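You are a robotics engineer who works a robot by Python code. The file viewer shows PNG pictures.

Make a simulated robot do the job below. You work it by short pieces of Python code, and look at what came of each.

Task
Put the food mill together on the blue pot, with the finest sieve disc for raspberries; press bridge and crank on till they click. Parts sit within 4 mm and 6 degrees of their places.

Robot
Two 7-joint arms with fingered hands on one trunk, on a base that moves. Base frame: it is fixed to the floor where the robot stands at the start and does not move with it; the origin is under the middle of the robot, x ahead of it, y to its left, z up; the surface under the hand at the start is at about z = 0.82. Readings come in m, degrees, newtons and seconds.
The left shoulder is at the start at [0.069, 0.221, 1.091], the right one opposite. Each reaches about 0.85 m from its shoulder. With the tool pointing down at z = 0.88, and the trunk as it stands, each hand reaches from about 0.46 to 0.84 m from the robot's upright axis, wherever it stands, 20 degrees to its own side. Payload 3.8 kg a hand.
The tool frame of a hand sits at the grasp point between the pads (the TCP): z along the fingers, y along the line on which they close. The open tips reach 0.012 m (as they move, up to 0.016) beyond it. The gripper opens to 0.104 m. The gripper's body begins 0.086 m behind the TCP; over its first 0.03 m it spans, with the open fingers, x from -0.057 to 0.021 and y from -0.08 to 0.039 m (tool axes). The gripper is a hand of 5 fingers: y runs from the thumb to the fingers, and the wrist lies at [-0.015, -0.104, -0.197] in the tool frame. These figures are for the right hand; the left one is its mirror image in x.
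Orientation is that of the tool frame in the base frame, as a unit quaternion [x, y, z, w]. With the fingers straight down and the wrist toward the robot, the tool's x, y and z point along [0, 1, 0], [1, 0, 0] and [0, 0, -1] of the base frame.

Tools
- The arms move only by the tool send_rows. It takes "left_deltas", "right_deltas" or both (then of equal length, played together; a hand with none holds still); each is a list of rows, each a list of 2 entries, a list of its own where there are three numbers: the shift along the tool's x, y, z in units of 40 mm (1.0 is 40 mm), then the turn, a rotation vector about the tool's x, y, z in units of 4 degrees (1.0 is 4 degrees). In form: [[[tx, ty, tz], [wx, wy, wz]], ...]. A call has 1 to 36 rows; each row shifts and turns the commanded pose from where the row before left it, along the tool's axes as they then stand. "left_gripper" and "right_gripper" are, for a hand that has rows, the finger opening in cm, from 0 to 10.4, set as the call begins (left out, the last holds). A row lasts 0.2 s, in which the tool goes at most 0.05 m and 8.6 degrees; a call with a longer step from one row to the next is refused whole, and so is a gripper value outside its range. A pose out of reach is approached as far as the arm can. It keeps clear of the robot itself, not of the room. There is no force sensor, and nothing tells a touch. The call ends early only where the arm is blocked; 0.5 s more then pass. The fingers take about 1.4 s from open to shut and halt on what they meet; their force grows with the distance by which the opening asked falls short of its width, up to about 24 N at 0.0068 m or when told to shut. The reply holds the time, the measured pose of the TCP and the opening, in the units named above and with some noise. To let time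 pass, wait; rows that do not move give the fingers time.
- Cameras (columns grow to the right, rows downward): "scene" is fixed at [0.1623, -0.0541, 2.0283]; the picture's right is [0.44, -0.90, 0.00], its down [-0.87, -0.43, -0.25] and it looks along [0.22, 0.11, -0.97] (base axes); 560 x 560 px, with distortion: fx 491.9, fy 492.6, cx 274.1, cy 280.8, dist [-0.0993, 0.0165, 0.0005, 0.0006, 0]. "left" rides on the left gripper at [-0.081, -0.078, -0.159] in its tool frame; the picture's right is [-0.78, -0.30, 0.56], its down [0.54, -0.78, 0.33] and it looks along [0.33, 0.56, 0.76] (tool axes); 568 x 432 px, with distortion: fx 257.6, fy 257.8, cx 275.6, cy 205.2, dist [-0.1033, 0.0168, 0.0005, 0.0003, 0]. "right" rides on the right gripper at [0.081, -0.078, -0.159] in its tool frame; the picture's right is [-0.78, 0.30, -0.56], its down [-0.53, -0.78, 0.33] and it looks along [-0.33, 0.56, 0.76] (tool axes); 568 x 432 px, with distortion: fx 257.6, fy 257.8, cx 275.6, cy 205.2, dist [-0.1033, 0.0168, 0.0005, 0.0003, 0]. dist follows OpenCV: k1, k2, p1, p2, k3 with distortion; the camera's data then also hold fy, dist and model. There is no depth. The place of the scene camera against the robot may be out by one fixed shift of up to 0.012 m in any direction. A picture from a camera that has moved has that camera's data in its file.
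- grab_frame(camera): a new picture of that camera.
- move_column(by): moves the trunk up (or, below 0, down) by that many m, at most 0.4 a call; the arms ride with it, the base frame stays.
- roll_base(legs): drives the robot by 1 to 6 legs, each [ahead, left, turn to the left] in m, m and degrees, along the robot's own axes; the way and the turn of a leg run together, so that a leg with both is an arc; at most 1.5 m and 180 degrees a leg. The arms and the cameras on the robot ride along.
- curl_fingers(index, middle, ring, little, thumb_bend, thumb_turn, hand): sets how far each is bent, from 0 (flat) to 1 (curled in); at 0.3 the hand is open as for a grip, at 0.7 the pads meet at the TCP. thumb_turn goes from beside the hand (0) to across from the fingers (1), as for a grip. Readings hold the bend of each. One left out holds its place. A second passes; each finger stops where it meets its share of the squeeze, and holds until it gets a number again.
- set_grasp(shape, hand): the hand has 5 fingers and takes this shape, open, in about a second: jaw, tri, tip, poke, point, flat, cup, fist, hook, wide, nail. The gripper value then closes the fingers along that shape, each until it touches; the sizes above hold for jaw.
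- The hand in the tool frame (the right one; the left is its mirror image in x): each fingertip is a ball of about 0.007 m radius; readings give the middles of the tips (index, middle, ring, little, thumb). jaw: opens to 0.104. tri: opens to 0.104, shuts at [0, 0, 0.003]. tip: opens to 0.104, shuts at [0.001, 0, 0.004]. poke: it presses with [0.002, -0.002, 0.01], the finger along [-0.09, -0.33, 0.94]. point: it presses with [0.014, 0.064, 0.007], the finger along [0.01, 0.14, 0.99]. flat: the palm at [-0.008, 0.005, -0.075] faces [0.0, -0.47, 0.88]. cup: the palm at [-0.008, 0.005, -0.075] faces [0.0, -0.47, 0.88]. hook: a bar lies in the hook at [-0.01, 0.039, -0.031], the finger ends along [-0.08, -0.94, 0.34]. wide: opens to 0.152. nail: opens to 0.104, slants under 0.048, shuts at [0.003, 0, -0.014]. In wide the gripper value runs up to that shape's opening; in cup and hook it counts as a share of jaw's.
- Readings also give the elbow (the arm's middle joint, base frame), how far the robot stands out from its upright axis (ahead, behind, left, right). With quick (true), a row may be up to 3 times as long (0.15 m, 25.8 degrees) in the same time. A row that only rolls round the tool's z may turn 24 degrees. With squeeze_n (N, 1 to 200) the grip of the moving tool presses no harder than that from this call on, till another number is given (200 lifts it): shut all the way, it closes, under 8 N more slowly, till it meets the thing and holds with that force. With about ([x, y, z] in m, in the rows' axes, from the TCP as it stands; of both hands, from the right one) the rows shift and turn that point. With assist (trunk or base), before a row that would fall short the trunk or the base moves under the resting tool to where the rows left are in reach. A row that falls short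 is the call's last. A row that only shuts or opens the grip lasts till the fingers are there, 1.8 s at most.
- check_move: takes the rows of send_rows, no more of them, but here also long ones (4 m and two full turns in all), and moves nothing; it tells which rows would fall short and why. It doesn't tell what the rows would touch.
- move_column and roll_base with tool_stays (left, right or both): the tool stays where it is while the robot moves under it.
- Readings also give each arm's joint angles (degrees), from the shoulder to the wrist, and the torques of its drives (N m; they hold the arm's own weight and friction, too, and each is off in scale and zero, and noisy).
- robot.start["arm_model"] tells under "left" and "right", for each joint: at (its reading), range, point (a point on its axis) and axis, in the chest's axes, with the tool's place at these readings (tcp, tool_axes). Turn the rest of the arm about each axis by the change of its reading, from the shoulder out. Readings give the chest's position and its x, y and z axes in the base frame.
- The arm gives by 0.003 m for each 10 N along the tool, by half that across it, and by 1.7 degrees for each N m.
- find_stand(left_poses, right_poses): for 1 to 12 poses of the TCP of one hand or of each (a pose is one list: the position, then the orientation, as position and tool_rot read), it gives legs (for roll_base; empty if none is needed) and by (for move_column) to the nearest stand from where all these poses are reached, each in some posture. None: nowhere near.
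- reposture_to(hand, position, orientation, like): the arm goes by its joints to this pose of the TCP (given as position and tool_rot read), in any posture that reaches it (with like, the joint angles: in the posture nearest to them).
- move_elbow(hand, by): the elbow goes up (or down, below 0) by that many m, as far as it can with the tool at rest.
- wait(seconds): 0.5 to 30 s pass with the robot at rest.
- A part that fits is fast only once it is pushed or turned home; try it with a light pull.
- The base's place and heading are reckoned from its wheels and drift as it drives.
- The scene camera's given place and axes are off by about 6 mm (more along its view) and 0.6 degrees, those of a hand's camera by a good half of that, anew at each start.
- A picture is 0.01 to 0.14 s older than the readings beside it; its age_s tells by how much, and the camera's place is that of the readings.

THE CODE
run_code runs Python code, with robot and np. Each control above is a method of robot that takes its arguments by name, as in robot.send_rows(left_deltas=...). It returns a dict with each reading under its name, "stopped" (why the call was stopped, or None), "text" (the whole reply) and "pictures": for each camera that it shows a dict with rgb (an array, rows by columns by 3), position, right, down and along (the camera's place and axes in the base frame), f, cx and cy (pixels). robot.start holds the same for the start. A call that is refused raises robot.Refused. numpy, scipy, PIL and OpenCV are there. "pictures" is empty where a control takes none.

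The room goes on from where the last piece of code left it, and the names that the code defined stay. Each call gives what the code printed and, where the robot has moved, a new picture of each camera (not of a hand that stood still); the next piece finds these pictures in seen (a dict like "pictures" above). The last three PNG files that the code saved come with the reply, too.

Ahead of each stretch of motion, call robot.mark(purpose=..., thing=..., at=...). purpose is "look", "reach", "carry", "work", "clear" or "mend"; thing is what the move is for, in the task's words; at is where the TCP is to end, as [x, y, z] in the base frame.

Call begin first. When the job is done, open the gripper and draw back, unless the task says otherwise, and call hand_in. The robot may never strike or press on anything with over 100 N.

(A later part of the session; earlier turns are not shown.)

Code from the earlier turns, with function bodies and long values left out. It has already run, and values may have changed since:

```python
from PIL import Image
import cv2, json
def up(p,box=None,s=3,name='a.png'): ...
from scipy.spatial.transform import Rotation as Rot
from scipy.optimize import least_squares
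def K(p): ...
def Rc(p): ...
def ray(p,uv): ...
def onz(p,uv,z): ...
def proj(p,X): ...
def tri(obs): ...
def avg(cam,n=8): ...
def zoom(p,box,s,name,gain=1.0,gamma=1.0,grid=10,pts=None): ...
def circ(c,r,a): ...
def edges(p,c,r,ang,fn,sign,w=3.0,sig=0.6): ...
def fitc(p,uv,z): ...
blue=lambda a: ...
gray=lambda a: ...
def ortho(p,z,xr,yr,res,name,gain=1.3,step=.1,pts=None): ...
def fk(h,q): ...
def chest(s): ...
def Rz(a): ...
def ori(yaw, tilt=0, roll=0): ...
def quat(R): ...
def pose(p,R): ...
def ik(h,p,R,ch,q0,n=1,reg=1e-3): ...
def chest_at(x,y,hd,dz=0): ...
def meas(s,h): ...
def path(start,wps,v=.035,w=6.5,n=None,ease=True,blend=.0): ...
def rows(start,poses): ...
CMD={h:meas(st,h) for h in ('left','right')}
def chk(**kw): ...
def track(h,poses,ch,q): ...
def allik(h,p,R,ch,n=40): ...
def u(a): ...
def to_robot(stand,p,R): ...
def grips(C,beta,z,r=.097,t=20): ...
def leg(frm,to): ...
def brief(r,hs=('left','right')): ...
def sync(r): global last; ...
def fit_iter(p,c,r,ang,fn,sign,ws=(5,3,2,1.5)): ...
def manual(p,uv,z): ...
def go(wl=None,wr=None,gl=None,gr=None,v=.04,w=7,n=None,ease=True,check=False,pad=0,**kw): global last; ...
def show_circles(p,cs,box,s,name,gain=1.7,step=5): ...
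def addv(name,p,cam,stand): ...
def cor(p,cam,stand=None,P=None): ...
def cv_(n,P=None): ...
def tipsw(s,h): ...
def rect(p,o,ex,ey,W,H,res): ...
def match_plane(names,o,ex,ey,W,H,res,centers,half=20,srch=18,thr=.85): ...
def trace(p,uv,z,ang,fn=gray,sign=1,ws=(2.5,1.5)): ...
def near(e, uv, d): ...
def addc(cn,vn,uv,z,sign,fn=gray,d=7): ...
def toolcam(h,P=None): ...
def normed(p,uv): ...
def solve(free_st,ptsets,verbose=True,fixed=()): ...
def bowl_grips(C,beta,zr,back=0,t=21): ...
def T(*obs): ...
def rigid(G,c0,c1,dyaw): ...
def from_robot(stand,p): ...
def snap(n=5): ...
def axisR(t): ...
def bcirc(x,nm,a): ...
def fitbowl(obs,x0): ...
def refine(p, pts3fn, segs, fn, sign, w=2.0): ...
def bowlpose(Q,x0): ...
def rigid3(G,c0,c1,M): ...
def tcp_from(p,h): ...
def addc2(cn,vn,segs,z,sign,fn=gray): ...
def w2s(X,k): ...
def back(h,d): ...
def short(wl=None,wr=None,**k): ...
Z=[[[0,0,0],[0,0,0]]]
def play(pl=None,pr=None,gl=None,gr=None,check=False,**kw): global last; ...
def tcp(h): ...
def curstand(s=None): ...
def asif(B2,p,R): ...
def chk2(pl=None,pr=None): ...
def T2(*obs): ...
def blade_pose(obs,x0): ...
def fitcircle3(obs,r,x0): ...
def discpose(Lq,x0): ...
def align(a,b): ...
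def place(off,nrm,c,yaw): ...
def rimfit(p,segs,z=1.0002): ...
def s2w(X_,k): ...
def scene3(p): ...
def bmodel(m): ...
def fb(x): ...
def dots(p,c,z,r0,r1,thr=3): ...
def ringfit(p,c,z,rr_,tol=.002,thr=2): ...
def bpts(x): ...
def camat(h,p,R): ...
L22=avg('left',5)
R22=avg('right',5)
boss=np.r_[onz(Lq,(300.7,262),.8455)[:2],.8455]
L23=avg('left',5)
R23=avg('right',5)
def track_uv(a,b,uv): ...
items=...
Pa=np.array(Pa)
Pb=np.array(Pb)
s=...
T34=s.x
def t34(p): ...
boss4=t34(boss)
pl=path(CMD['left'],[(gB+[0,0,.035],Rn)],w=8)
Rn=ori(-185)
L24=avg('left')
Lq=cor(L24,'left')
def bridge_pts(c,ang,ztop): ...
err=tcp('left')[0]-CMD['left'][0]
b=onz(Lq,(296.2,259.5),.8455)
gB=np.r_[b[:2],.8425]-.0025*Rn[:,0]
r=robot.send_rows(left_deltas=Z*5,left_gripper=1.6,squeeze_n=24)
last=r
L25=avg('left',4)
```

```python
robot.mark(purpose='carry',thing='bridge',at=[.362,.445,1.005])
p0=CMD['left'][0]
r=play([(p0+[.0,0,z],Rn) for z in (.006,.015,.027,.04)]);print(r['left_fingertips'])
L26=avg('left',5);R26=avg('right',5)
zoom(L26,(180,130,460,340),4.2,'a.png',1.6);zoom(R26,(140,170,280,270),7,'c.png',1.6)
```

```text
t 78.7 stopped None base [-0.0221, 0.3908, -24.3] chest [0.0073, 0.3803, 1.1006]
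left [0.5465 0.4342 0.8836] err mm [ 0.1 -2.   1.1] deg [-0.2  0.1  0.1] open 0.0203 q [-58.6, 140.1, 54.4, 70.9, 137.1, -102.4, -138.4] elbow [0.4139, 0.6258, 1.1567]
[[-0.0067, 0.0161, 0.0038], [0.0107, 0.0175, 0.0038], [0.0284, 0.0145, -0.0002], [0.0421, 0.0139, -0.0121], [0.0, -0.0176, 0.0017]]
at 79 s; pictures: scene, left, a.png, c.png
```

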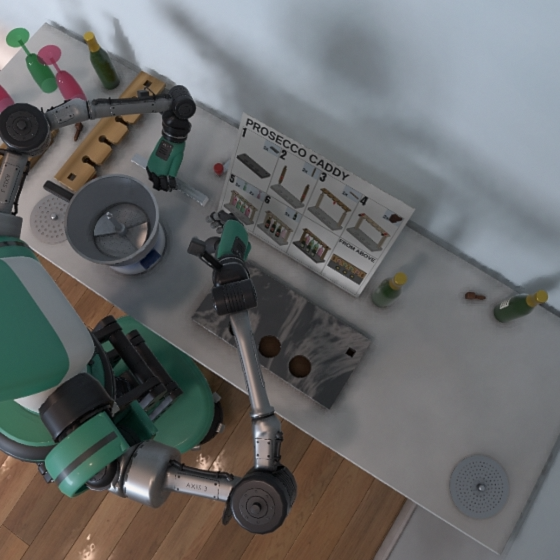

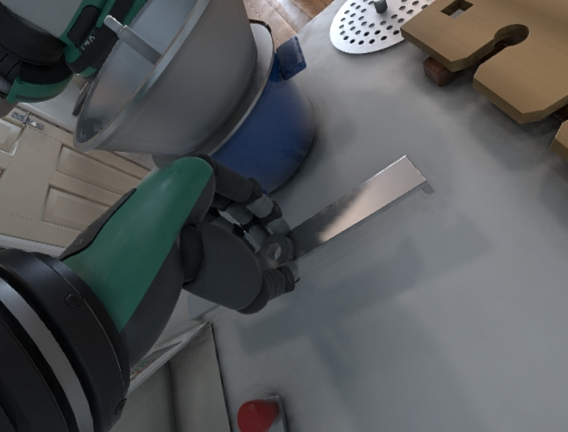

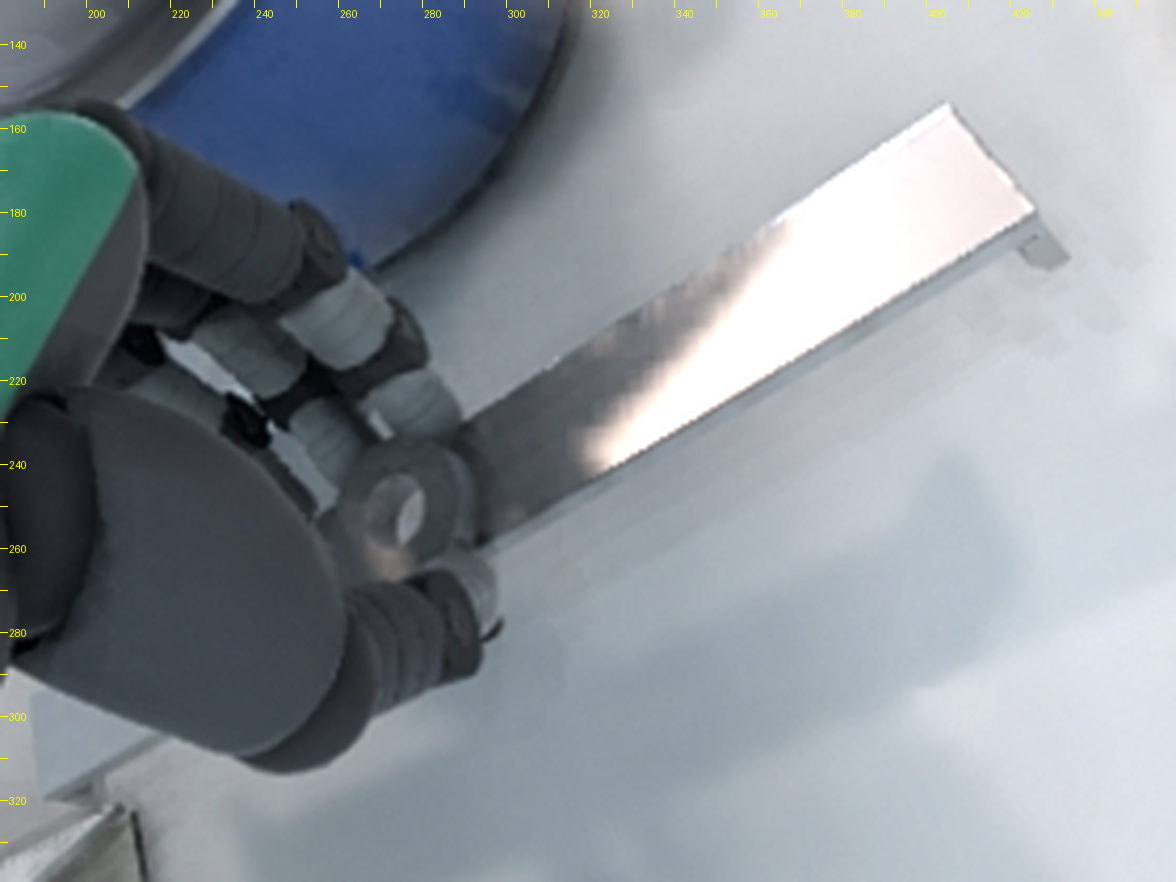

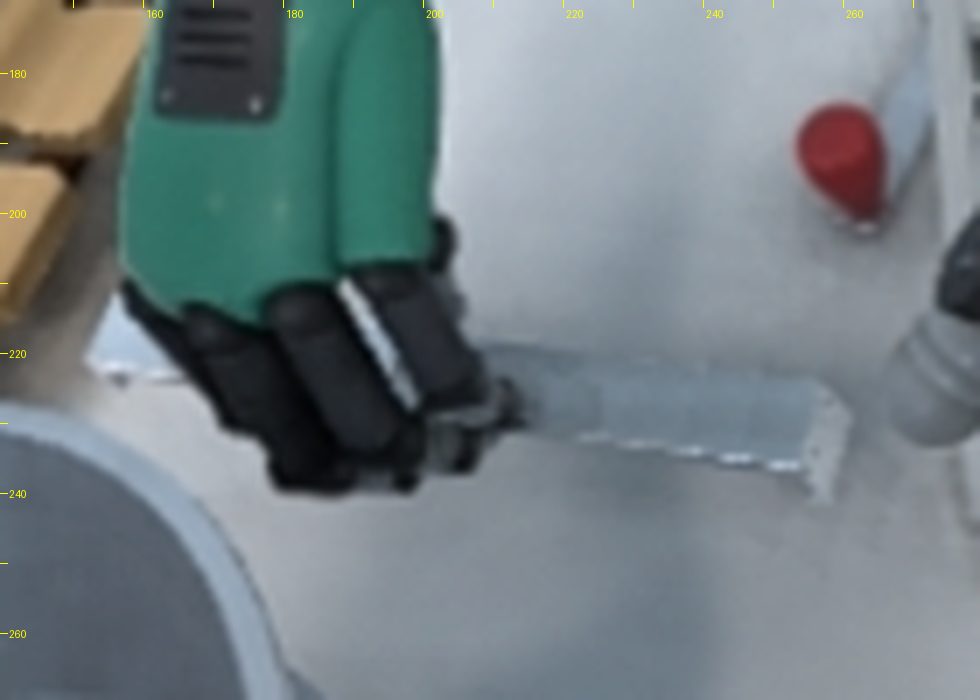

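```python
BR={'Lf':(.1115,.0118,0),'Lt':(.1115,-.0118,0),'Llip':(.1115,-.0118,-.0186),'Rt':(-.1115,-.0118,0),'Rf':(-.1115,.0118,0),'Rlipf':(-.1115,.0118,-.0186),'boss':(0,0,.0062)}
BR={k:np.array(v) for k,v in BR.items()}
def rigid_fit(Mo,obs,x0,R0):
    f=lambda x:np.concatenate([proj(p,x[:3]+Rot.from_rotvec(x[3:]).as_matrix()@R0@Mo[k])-uv for p,k,uv in obs])
    s=least_squares(f,x0,x_scale=[.001]*3+[.01]*3);return s.x[:3],Rot.from_rotvec(s.x[3:]).as_matrix()@R0,s.fun.round(1)
def eul(R): return Rot.from_matrix(R).as_euler('ZYX',degrees=True).round(1)
Lq=cor(L26,'left');Rq=cor(R26,'right')
oL=[(Lq,'Lf',(405.3,153.7)),(Lq,'Lt',(426,179.3)),(Lq,'Llip',(434,190.7)),(Lq,'Rt',(190,319.5)),(Lq,'boss',(274,250.5))]
oR=[(Rq,'Rf',(254,236.7)),(Rq,'Rt',(256,223.7)),(Rq,'Lf',(151.5,221)),(Rq,'Rlipf',(257.5,241.5))]
p,R=tcp('left')
for ob in (oL,oL+oR):
    c,Rb_,e=rigid_fit(BR,ob,np.r_[.546,.433,.88,0,0,0],Rz(84.5));print(c,eul(Rb_),e,R.T@(c-p))
q=cor(L24,'left');c0,Rb0,e=rigid_fit(BR,[(q,'Lf',(416.5,174.5)),(q,'Lt',(436,199)),(q,'Llip',(440.5,208)),(q,'Rt',(214.5,322)),(q,'boss',(296.2,259.5))],np.r_[.546,.433,.84,0,0,0],Rz(84.5));print(c0,eul(Rb0),e)
zoom(L26,(395,140,445,200),16,'a.png',1.2,grid=5);zoom(L24,(405,160,455,220),16,'b.png',1.2,grid=5);zoom(L26,(175,280,235,335),14,'c.png',1.6,grid=5)
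```

```text
[0.543  0.4318 0.8788] [84.2 -2.4 -6.4] [ 0.3 -0.3  0.9 -0.9 -1.2  1.3  0.4  0.1 -0.3 -0. ] [0.002  0.0017 0.0046]
[0.5439 0.4317 0.8794] [84.5 -2.3 -7.6] [ 0.3 -0.1  0.9 -1.2 -0.8  1.5 -0.3  1.7 -0.6  0.7 -1.   1.5  0.2  1.7 -1.4  1.6 -1.4  0. ] [0.0021 0.0009 0.004 ]
[0.5472 0.4336 0.8393] [84.  -2.1 -4.1] [ 0.3 -0.2  0.3 -0.4 -0.5  0.6  0.1 -0.  -0.1  0.1]
at 79 s; pictures: a.png, b.png, c.png
```

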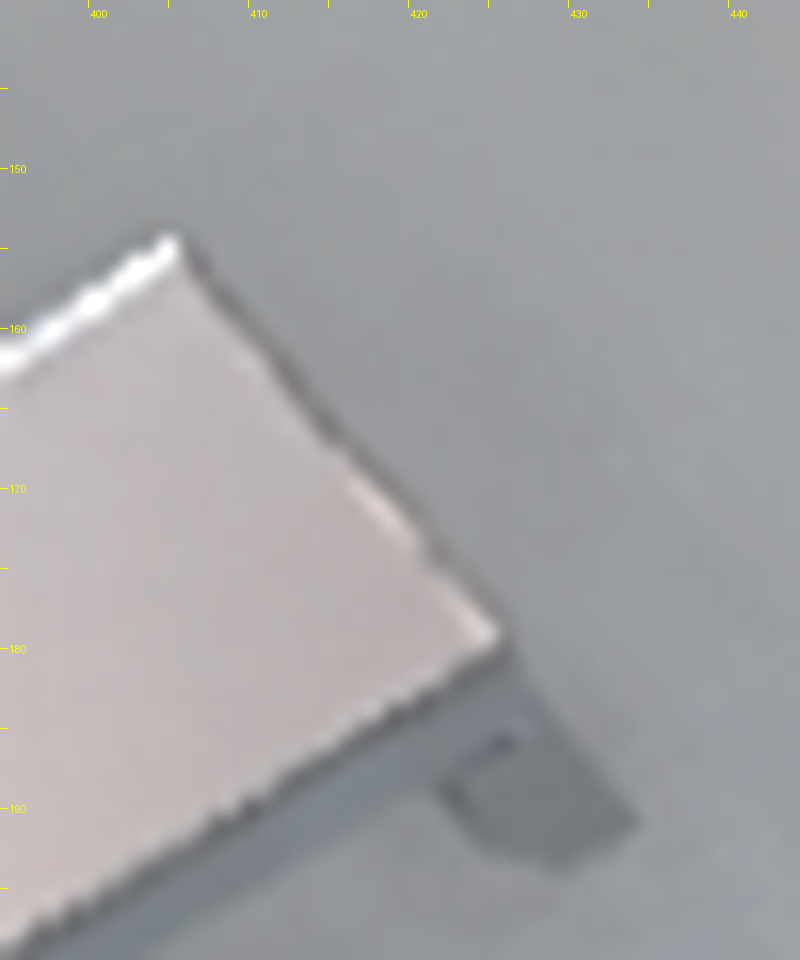

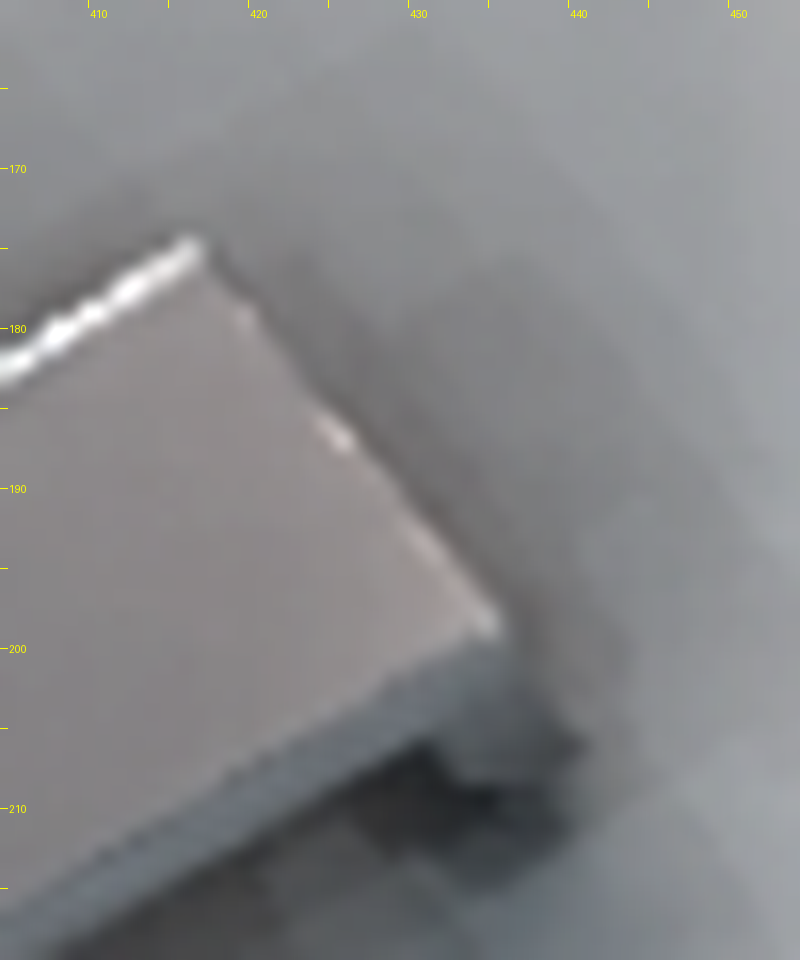

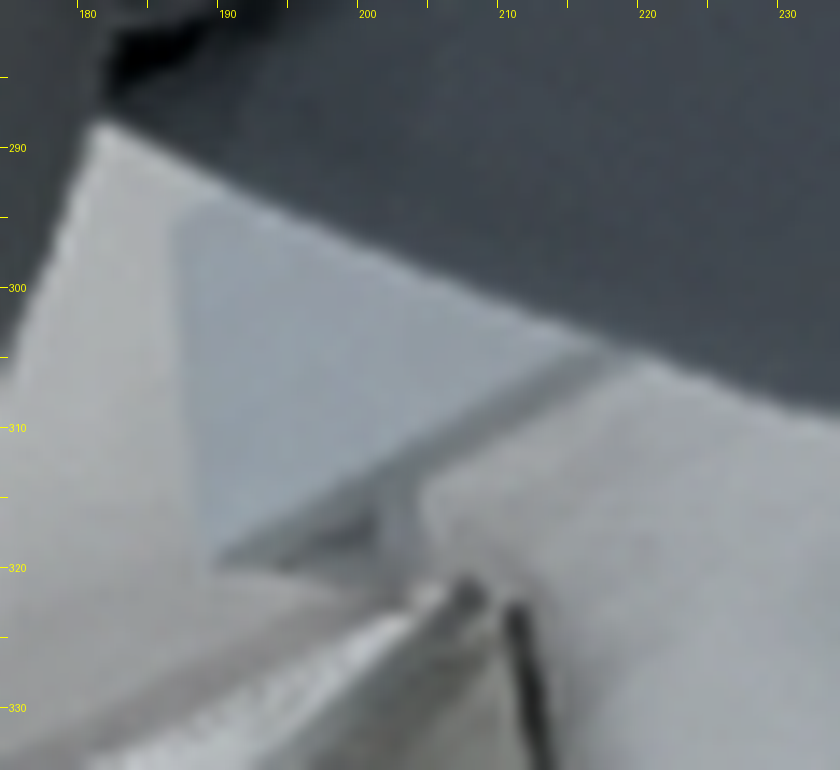

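```python
q=cor(L24,'left')
def fm(x):
    Rm=Rz(x[2]);c=np.r_[x[:2],.8393];P=lambda v:proj(q,c+Rm@np.array(v))
    return np.r_[P((x[3],x[4],0))-(416.8,174.2),P((x[3],-x[4],0))-(436,199),P((x[3],-x[4],x[5]))-(441.2,206.3),P((0,0,.0062))-(296.2,259.5)]
s=least_squares(fm,[.546,.433,84.5,.1115,.0118,-.018]);print(s.x,s.fun.round(1))
hl,hw=.1115,s.x[4];lz=s.x[5]
BR={k:np.array(v) for k,v in {'Lf':(hl,hw,0),'Lt':(hl,-hw,0),'Llip':(hl,-hw,lz),'Rt':(-hl,-hw,0),'Rf':(-hl,hw,0),'Rlipf':(-hl,hw,lz),'boss':(0,0,.0062)}.items()}
oL=[(Lq,'Lf',(405.5,153.8)),(Lq,'Lt',(426.2,179.3)),(Lq,'Llip',(434.5,191)),(Lq,'Rt',(189.3,320)),(Lq,'Rf',(186.7,295.3)),(Lq,'boss',(274,250.5))]
for ob in (oL,oL+oR):
    c,Rb_,e=rigid_fit(BR,ob,np.r_[.546,.433,.88,0,0,0],Rz(84.5));print(c,eul(Rb_),e,R.T@(c-p))
# shaft tip and bowl rim in this stand's frame
R23q=cor(R26,'right')
print('tip',tri([(R23q,(84.3,300.8)),(Lq,(110,19))]),tri([(R23q,(84.3,300.8)),(q,(94.5,10))]))
zoom(R26,(20,215,200,420),5,'a.png',1.6);zoom(L26,(60,0,220,160),6,'b.png',1.4)
```

```text
[ 0.5469  0.4336 84.5516  0.1126  0.0121 -0.0163] [ 0.5 -0.5  1.5 -0.1 -2.2  0.4  0.1  0.2]
[0.5433 0.432  0.8795] [84.3 -1.6 -6.5] [ 0.4 -0.2  1.5 -0.2 -1.9  0.3 -0.7  0.2  1.2  0.  -0.5 -0.1] [0.0019 0.0015 0.0039]
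[0.5438 0.4317 0.8801] [84.3 -1.9 -7.7] [ 0.3  0.   1.4 -0.2 -1.6  0.7 -1.   1.   1.4  0.9 -1.1  0.5 -1.4  1.5 -0.   1.4 -1.4  1.6 -2.1 -0.4] [0.0021 0.0009 0.0033]
tip (array([0.3637, 0.4465, 1.0228]), [array([0.3, 0. ]), array([-0.1, -0.4])]) (array([0.3636, 0.4447, 1.0239]), [array([0.6, 0.1]), array([-0.3, -0.9])])
at 79 s; pictures: a.png, b.png
```

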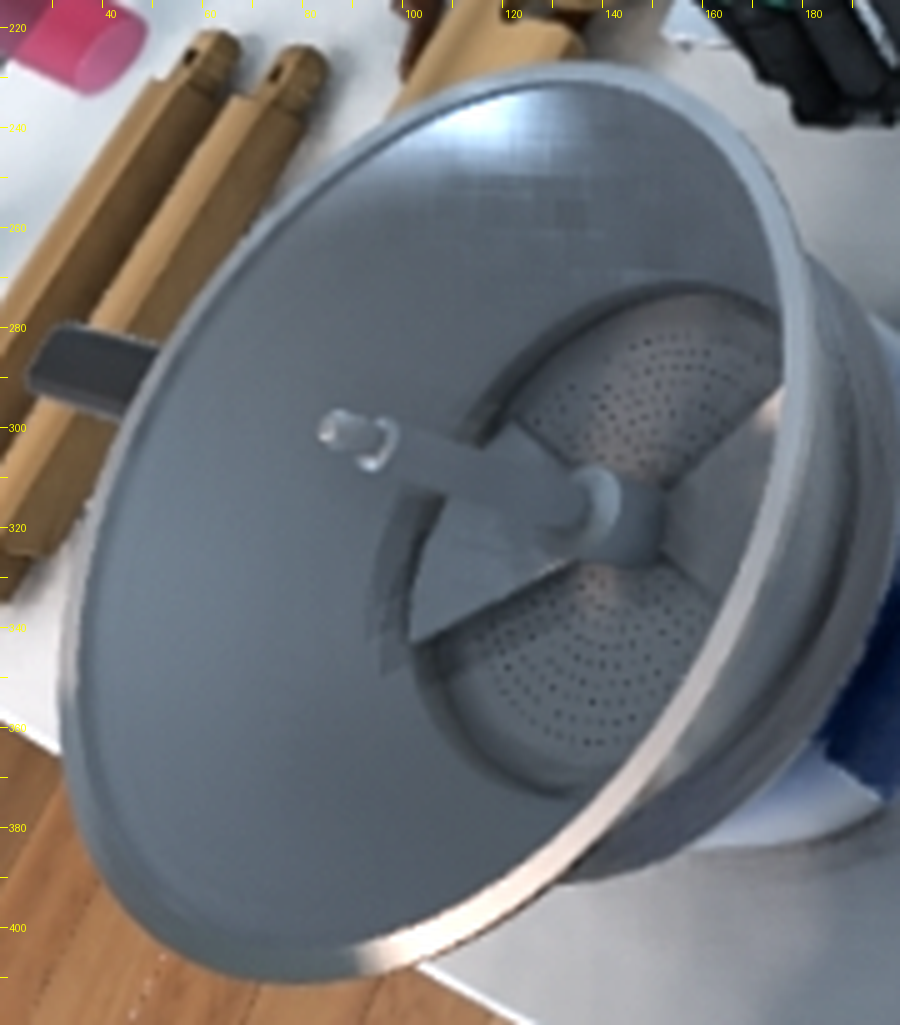

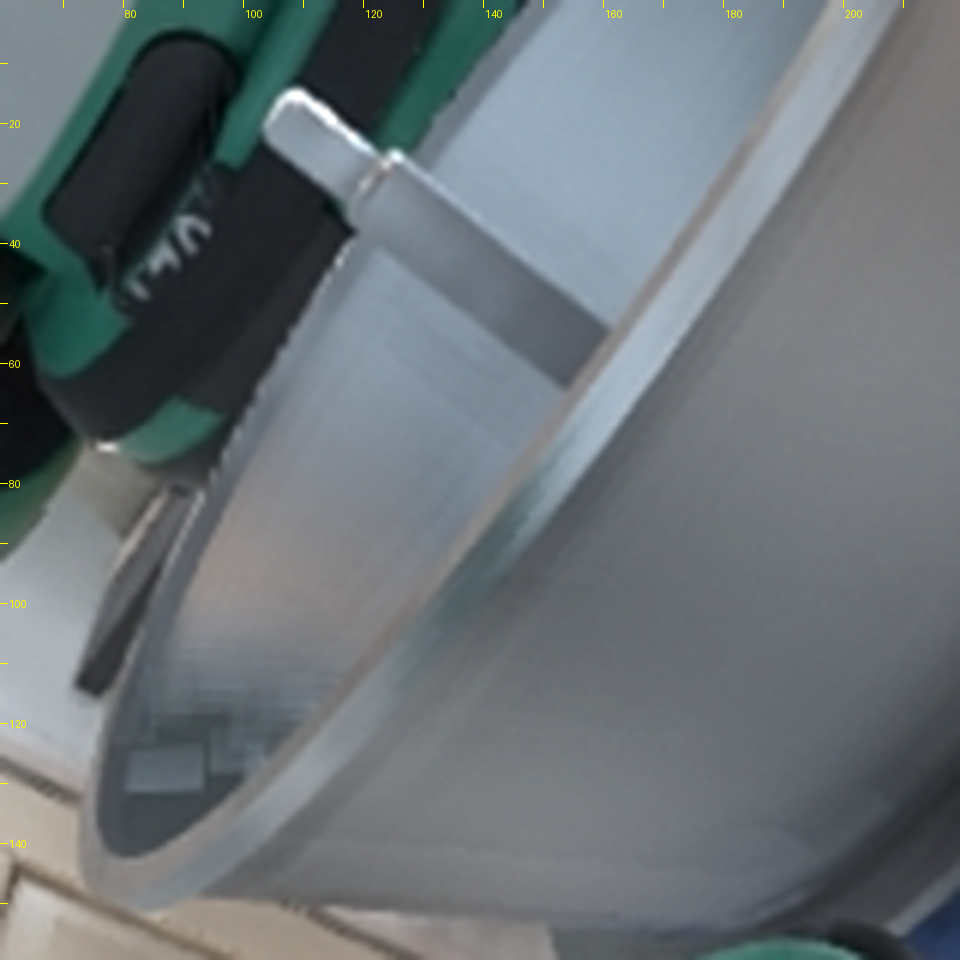

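```python
Rb_=Rot.from_euler('ZYX',[84.3,-1.7,-7],degrees=True).as_matrix();c=np.array([.5435,.4319,.8797])
p,R=tcp('left');bro=R.T@(c-p);brR=R.T@Rb_
def hold(c,yaw,off=None,rel=None):
    off=bro if off is None else off;rel=brR if rel is None else rel
    R=Rz(yaw)@rel.T;return np.array(c)-R@off,R
tip=np.array([.3635,.4455,1.025])
wl=[hold((.548,.433,.96),104),hold((.535,.435,1.045),130),hold((.44,.442,1.062),162),hold((*tip[:2],1.045),180)]
pl=path(CMD['left'],wl,v=.04,w=7)
print(chk2(pl+path(pl[-1],[hold((*tip[:2],.99),180)])))
r=play(pl)
if r:
    print(r['left_fingertips'])
    L27=avg('left');R27=avg('right');S27=avg('scene',4)
    zoom(L27,(150,60,480,432),3,'a.png',1.6);zoom(R27,(0,200,200,432),4.5,'b.png',1.6)
```

```text
every row is in reach
t 82.1 stopped None base [-0.0221, 0.3908, -24.3] chest [0.0071, 0.3803, 1.1007]
left [0.3603 0.4469 1.0488] err mm [-1.1 -0.3  0.3] deg [ 0.1 -0.  -0.1] open 0.0206 q [-10.6, 79.2, 57.7, 139.3, 122.2, -77.0, -16.2] elbow [0.2563, 0.8316, 1.0607]
[[-0.0067, 0.0161, 0.0038], [0.0107, 0.0164, 0.0031], [0.0284, 0.0145, -0.0002], [0.0421, 0.0139, -0.0121], [0.0, -0.0176, 0.0017]]
at 82 s; pictures: scene, left, a.png, b.png
```

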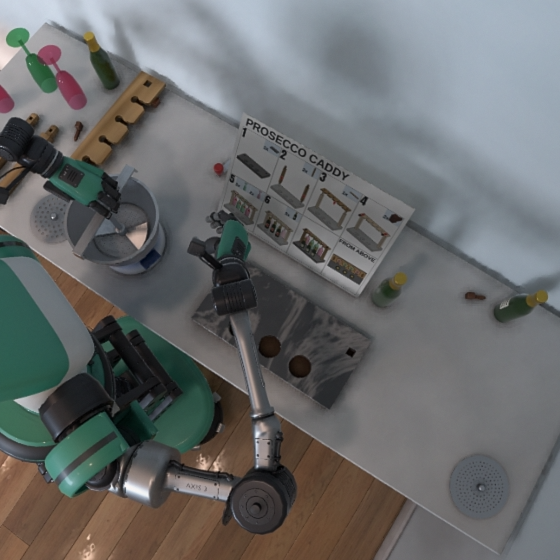

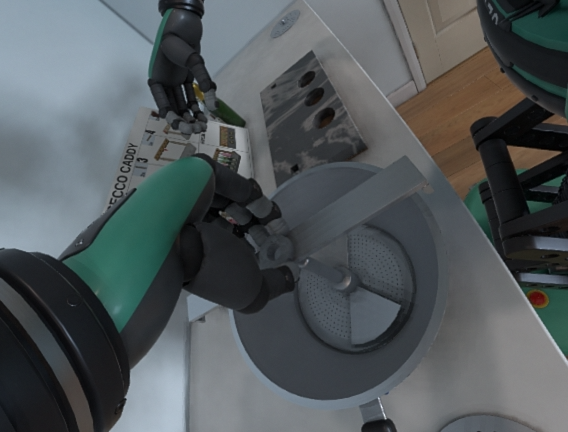

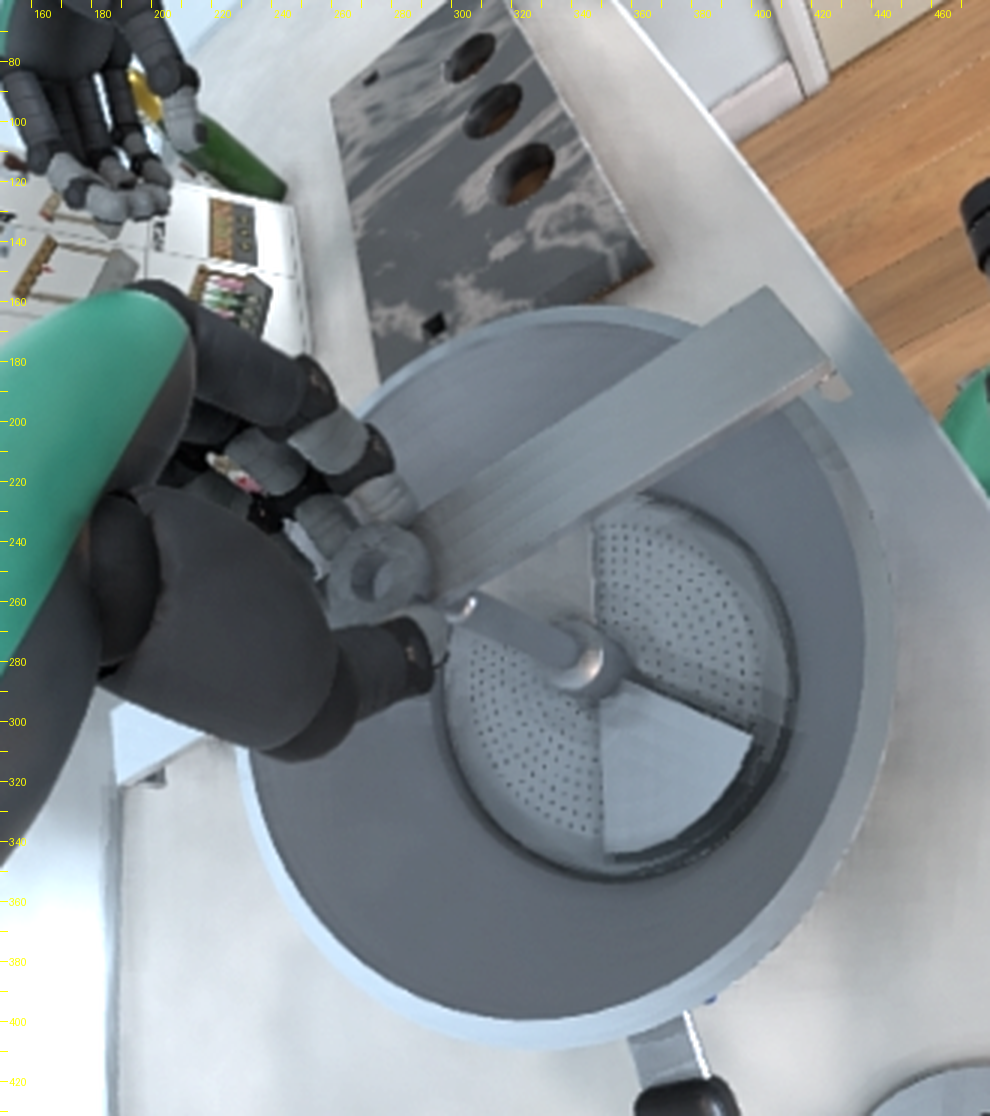

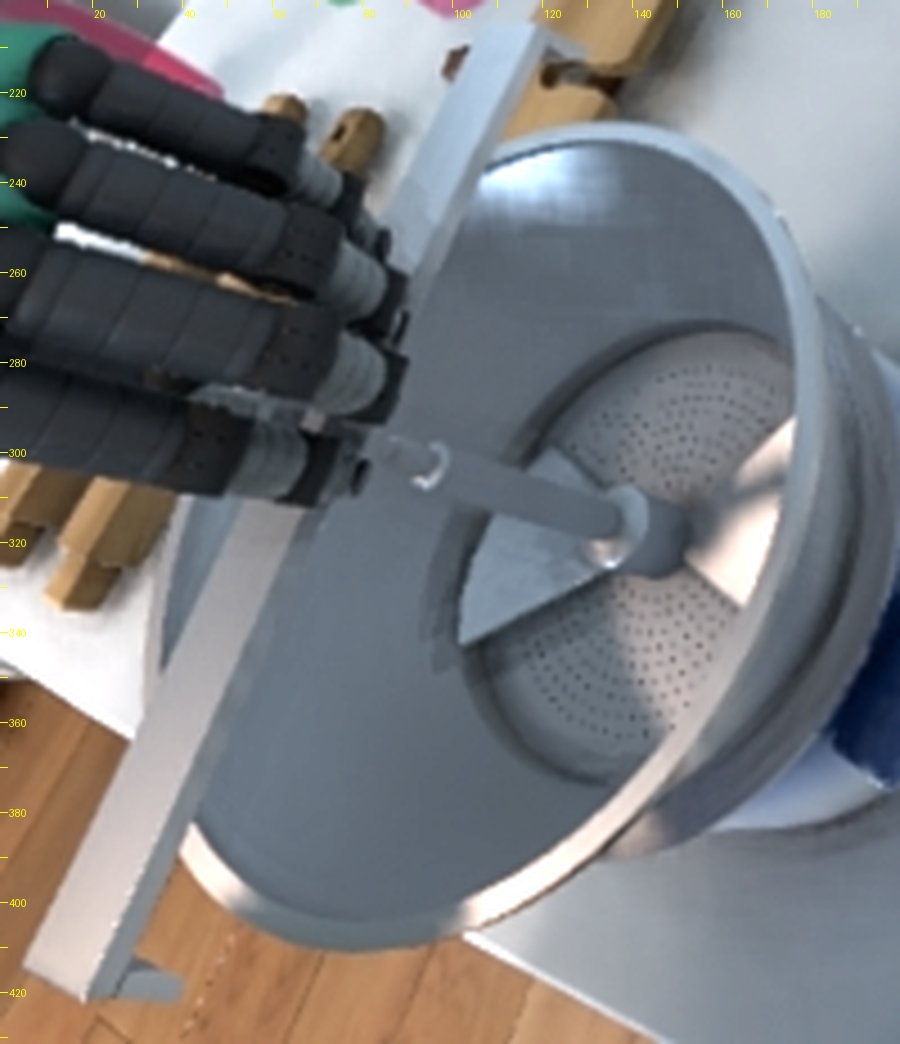

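```python
def tiles(items,name,half=16,s=12,gain=1.6):
    ims=[]
    for p,(x_,y_),*pts in items:
        b=(int(x_)-half,int(y_)-half,int(x_)+half,int(y_)+half);zoom(p,b,s,'t.jpg',gain,grid=5,pts=pts[0] if pts else None);ims.append(np.array(Image.open('t.jpg')))
    while len(ims)%3: ims.append(ims[0]*0)
    Image.fromarray(np.vstack([np.hstack(ims[i:i+3]) for i in range(0,len(ims),3)])).save(name)
tiles([(L27,(408,165)),(L27,(424,183)),(L27,(194,308)),(L27,(276,251)),(R27,(115,213)),(R27,(17,414)),(R27,(32,414)),(R27,(88,302)),(L27,(304,262))],'a.png')
```

```text
at 82 s; pictures: a.png
```

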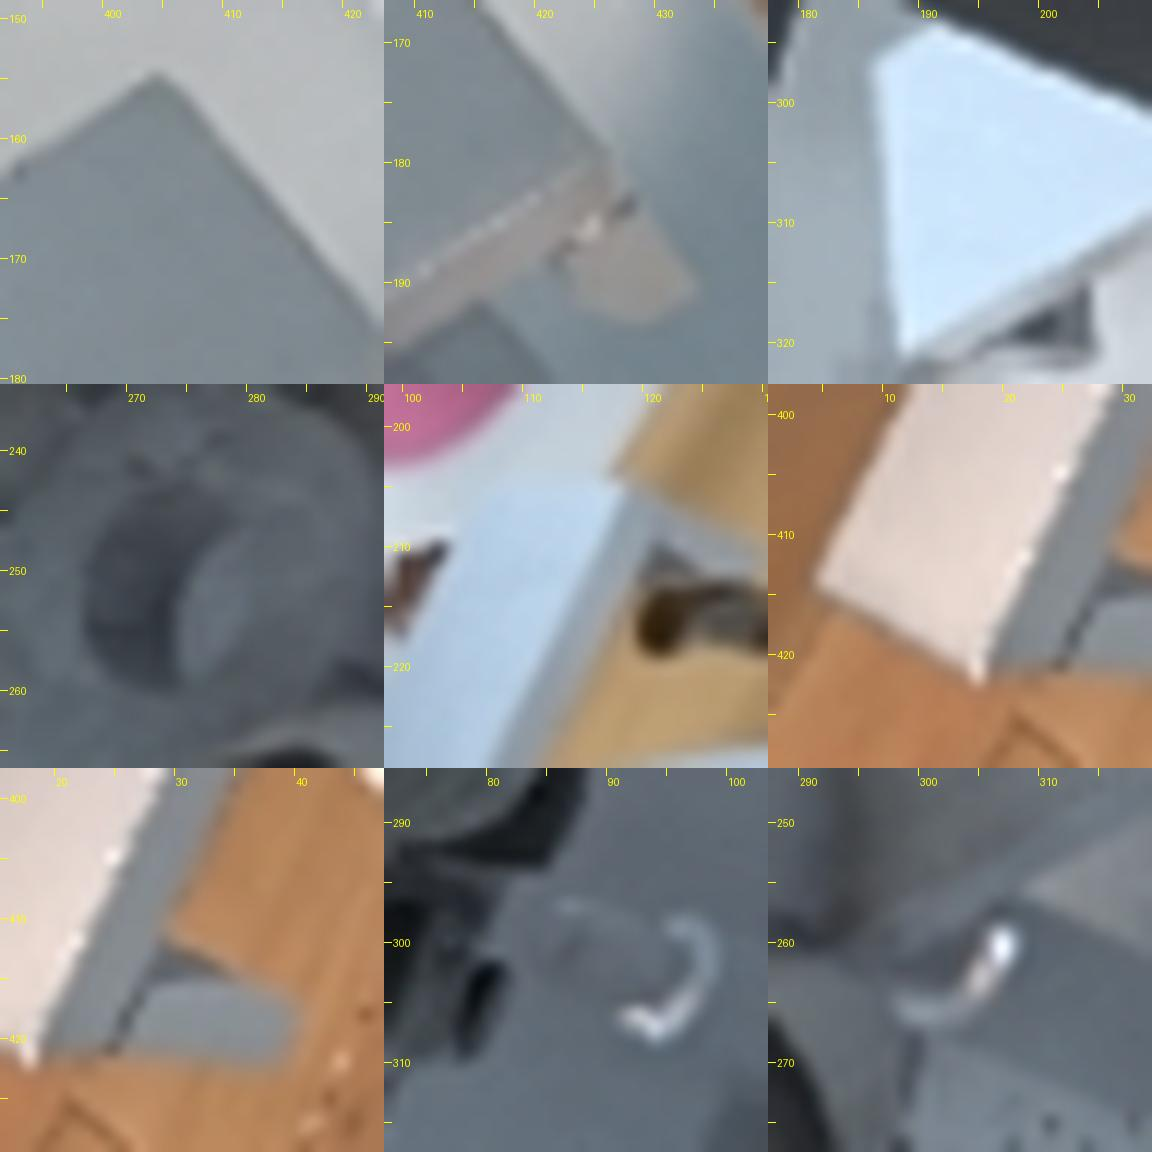

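```python
def rim_edges(p,c0,segs=None,excl=None):
    fn=lambda a:circ((c0[0],c0[1],c0[2]),.1007,np.radians(a))
    e=refine(p,fn,segs,gray,1,3.5);return e
def rimfit2(p,segs,c0):
    c=np.array(c0,float)
    for w in (4,2):
        e=refine(p,lambda a:circ(c,.1006,np.radians(a)),segs,gray,1,w)
        f=lambda x:np.hypot(*(onz(p,e,x[2])[:,:2]-x[:2]).T)-.1006
        s=least_squares(f,c,loss='soft_l1',f_scale=.0002,x_scale=.001);c=s.x
    return c,np.median(np.abs(s.fun)),e
Lq=cor(L27,'left');Rq=cor(R27,'right')
sL=[[(275,197),(300,177),(335,166),(365,170)],[(420,207),(434,240),(438,275),(430,320),(408,360),(375,389),(335,399),(295,393),(262,370),(242,338),(234,312)]]
sR=[[(110,235),(130,230.5),(150,234),(166,248),(175,272),(176,305),(168,340),(150,368),(125,390),(100,401),(75,404),(55,398),(44,384)],[(35.5,345),(37,325)]]
cL,m,eL=rimfit2(Lq,sL,(.3635,.4455,1.001));print('L',cL,m,len(eL));cR_,m,eR=rimfit2(Rq,sR,(.3635,.4455,1.001));print('R',cR_,m,len(eR))
RIM=np.array([.3635,.4455,1.001])
def tied(p,c): q=dict(p);q['position']=p['position']+RIM-c;return q
Lt_,Rt_=tied(Lq,cL),tied(Rq,cR_)
BR['Llipf']=np.array([hl,hw,lz])
oL=[('Lf',(404,154.3)),('Lt',(425.2,179.3)),('Llip',(432.7,190.7)),('Rt',(188.5,321.3)),('Rf',(185.5,297)),('boss',(273.6,251.5))]
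oR=[('Lt',(4.3,414)),('Lf',(18,422)),('Llipf',(38.8,422.3)),('Rf',(118.5,204.7)),('Rt',(106.7,204.5))]
for k,uv in oR:
    if k in dict(oL): print(k,tri([(Lt_,dict(oL)[k]),(Rt_,uv)]))
print('step',tri([(Lt_,(302.3,261.3)),(Rt_,(93.7,302.3))]))
for ob in ([(Lt_,k,v) for k,v in oL],[(Rt_,k,v) for k,v in oR],[(Lt_,k,v) for k,v in oL]+[(Rt_,k,v) for k,v in oR]):
    c,Rb_,e=rigid_fit(BR,ob,np.r_[tip[:2],1.045,0,0,0],Rz(180));print(c,eul(Rb_),e)
```

```text
L [0.3638 0.4443 0.999 ] 6.265702837550402e-05 85
R [0.3649 0.4438 1.    ] 0.00011502660686883714 77
Lt (array([0.2527, 0.4573, 1.0453]), [array([-0., -0.]), array([-0.1,  0. ])])
Lf (array([0.2526, 0.4343, 1.0469]), [array([ 0.2, -0.3]), array([ 0.1, -0.3])])
Rf (array([0.4746, 0.4363, 1.0501]), [array([ 0.6, -0.2]), array([-0.2, -0.5])])
Rt (array([0.4757, 0.4593, 1.0476]), [array([-0.4,  0.2]), array([0.1, 0.2])])
step (array([0.3631, 0.4448, 1.0142]), [array([-0.3,  0.2]), array([-0. ,  0.2])])
[0.3638 0.4469 1.0473] [-179.5    0.7    1.4] [ 0.5 -0.4  1.3 -0.  -1.7  0.4 -0.6  0.6  1.2 -0.2 -0.5 -0.4]
[0.3631 0.4465 1.0472] [180.    1.2   6.2] [ 0.5  0.8  0.   1.  -0.7 -1.9  0.5 -0.7 -0.2  0.7]
[0.3636 0.4468 1.0472] [-179.5    0.8    4.1] [ 0.6 -0.9  1.7  0.4 -2.1 -0.1 -0.1  0.4  0.7 -0.4 -0.1 -0.3 -0.3  0.7  0.6  0.5 -0.6 -2.4  0.6 -0.6 -0.6  0.6]
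at 82 s; pictures: none, as the robot has not moved
```

```python
cB=np.array([.3638,.4468,1.0473]);RB=Rot.from_euler('ZYX',[-179.5,.75,4.3],degrees=True).as_matrix()
bro=CMD['left'][1].T@(cB-CMD['left'][0]);brR=CMD['left'][1].T@RB
tb=np.array([.3633,.4451])
r=play([hold((*tb,z),180.5) for z in (1.039,1.031,1.024,1.0195)]);print(r['left_fingertips'],r['left_joint torques'])
L28=avg('left',6);R28=avg('right',6);Lt_=tied(cor(L28,'left'),cL);Rt_=tied(cor(R28,'right'),cR_)
def bp(z,p,keys=None): return proj(p,np.array([np.r_[tb,z]+Rz(180.5)@BR[k] for k in (keys or BR)]))
def show_bridge(z,name='a.png'):
    a=bp(z,Lt_);b=bp(z,Rt_);ia=list(BR).index
    tiles([(Lt_,a[ia('Lt')]+[-3,-4],a),(Lt_,a[ia('Rt')]+[6,-10],a),(Lt_,a[ia('boss')],a),(Rt_,b[ia('Lf')]+[4,-8],b),(Rt_,b[ia('Rf')]+[0,6],b),(Rt_,b[ia('boss')]+[6,0],b)],name,half=20,s=10)
show_bridge(1.0195)
```

```text
t 83.3 stopped None base [-0.0221, 0.3908, -24.3] chest [0.0072, 0.3803, 1.1007]
left [0.3603 0.4452 1.0214] err mm [-0.7 -0.2  0.7] deg [ 0.1  0.1 -0.3] open 0.0206 q [-12.7, 80.7, 54.7, 140.8, 118.6, -76.6, -15.5] elbow [0.2596, 0.8298, 1.0629]
[[-0.0067, 0.0161, 0.0038], [0.0107, 0.0164, 0.0031], [0.0284, 0.0145, -0.0002], [0.0421, 0.0139, -0.0121], [0.0, -0.0176, 0.0017]] [3.71, 7.24, 5.49, -2.61, 0.18, 1.01, -0.13]
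at 83 s; pictures: scene, left, a.png
```

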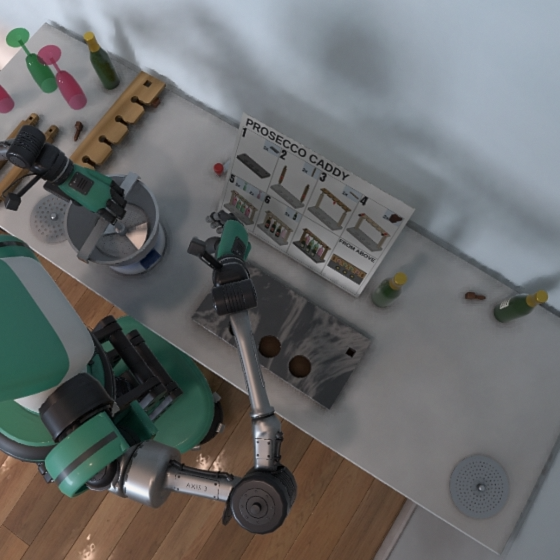

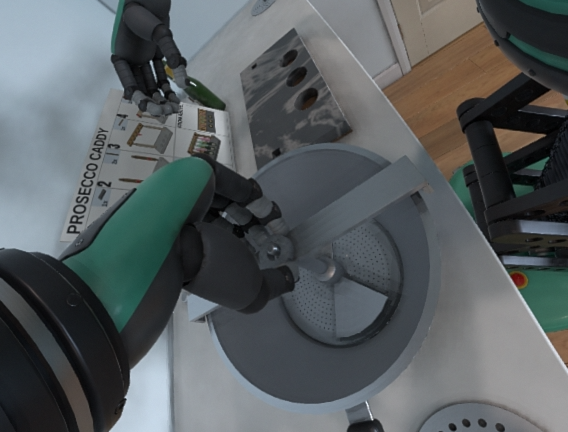

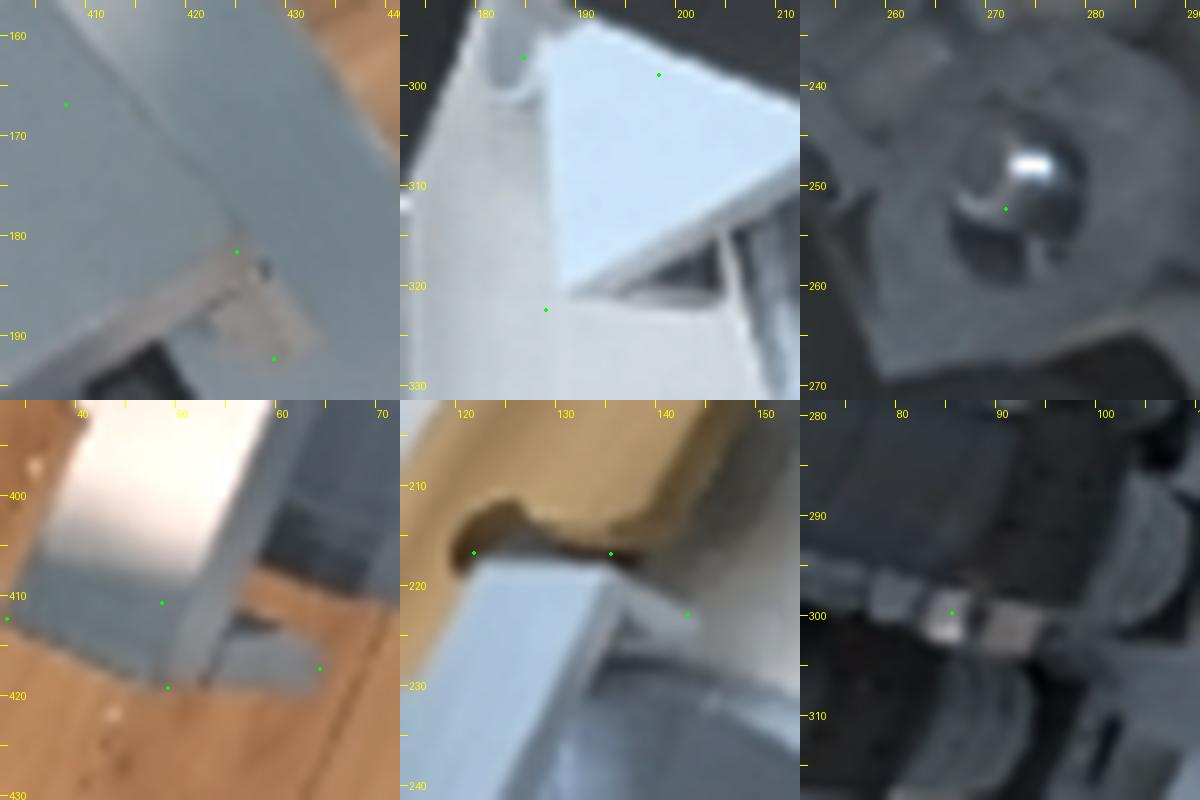

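```python
robot.mark(purpose='work',thing='bridge',at=[float(x) for x in hold((*tb,1.005),180.5)[0]])
tb=tb+[0,-.0005]
r=play([hold((*tb,z),180.5) for z in (1.016,1.0125,1.009)]);print(r['left_fingertips'],r['left_joint torques'],(tcp('left')[0]-CMD['left'][0])*1000)
L29=avg('left',6);R29=avg('right',6);Lt_=tied(cor(L29,'left'),cL);Rt_=tied(cor(R29,'right'),cR_)
show_bridge(1.009)
```

```text
t 84.4 stopped None base [-0.0221, 0.3908, -24.3] chest [0.0064, 0.3811, 1.1026]
left [0.3599 0.4454 1.0113] err mm [-1.1  0.5  1.1] deg [ 0.3  0.  -0.1] open 0.0207 q [-15.7, 79.6, 55.1, 141.8, 116.6, -75.5, -16.4] elbow [0.2533, 0.8303, 1.0629]
[[-0.0067, 0.0161, 0.0038], [0.0107, 0.0164, 0.0031], [0.0284, 0.0145, -0.0002], [0.0421, 0.0139, -0.0121], [0.0, -0.0176, 0.0017]] [3.36, 6.63, 5.47, -1.99, 0.2, 0.91, -0.14] [-1.4504 -0.285   0.2467]
at 84 s; pictures: scene, left, a.png
```

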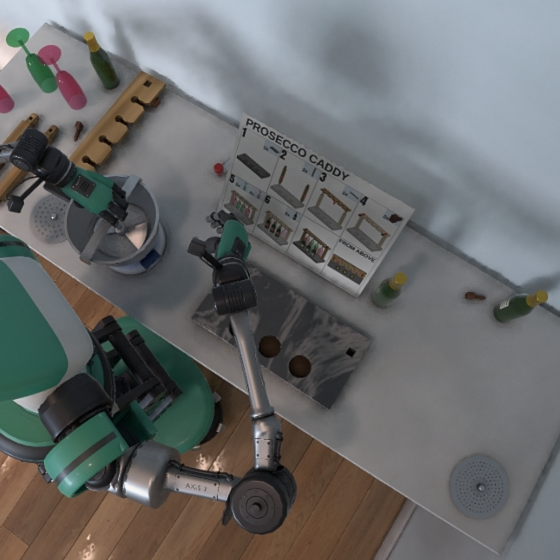

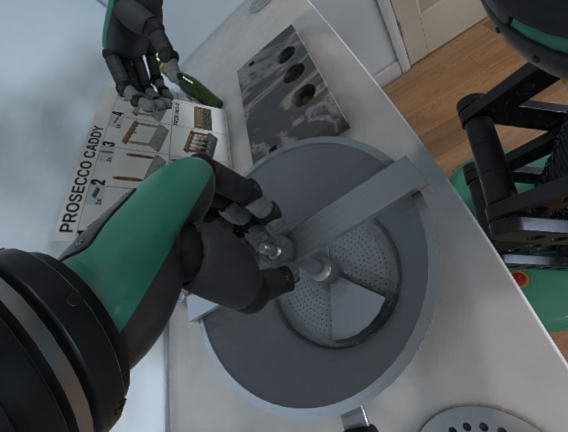

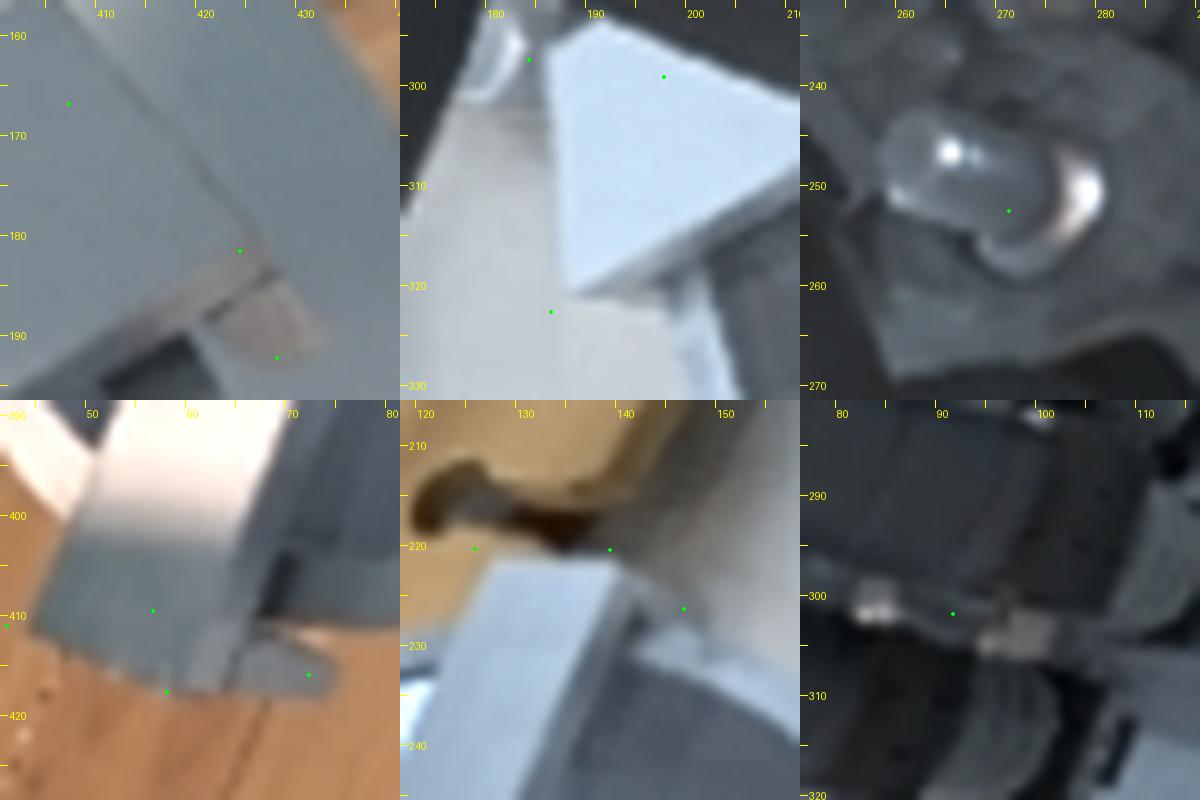

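```python
tq0=np.array(last['left_joint torques'])
r=play([hold((*tb,z),180.5) for z in (1.006,1.003,1.000)]);print(r['left_fingertips'],np.array(r['left_joint torques'])-tq0,(tcp('left')[0]-CMD['left'][0])*1000)
L30=avg('left',6);R30=avg('right',6);Lt_=tied(cor(L30,'left'),cL);Rt_=tied(cor(R30,'right'),cR_)
show_bridge(1.007)
print(np.array(R30['position'])-R29['position'])
```

```text
t 85.4 stopped None base [-0.0221, 0.3907, -24.3] chest [0.0047, 0.3822, 1.1029]
left [0.36   0.4444 1.0079] err mm [-1.  -0.5  6.7] deg [-0.4 -0.5  0.1] open 0.0208 q [-16.0, 78.5, 54.8, 142.3, 115.4, -75.1, -16.6] elbow [0.2509, 0.8345, 1.0562]
[[-0.0067, 0.0161, 0.0038], [0.0109, 0.0165, 0.0029], [0.0276, 0.0137, -0.0005], [0.0421, 0.0139, -0.0121], [-0.001, -0.0185, 0.0026]] [-3.94 -0.32 -3.91  1.81 -0.49 -2.08  0.09] [0.068  0.1946 6.0847]
[-0.0002  0.001   0.0006]
at 85 s; pictures: scene, a.png
```

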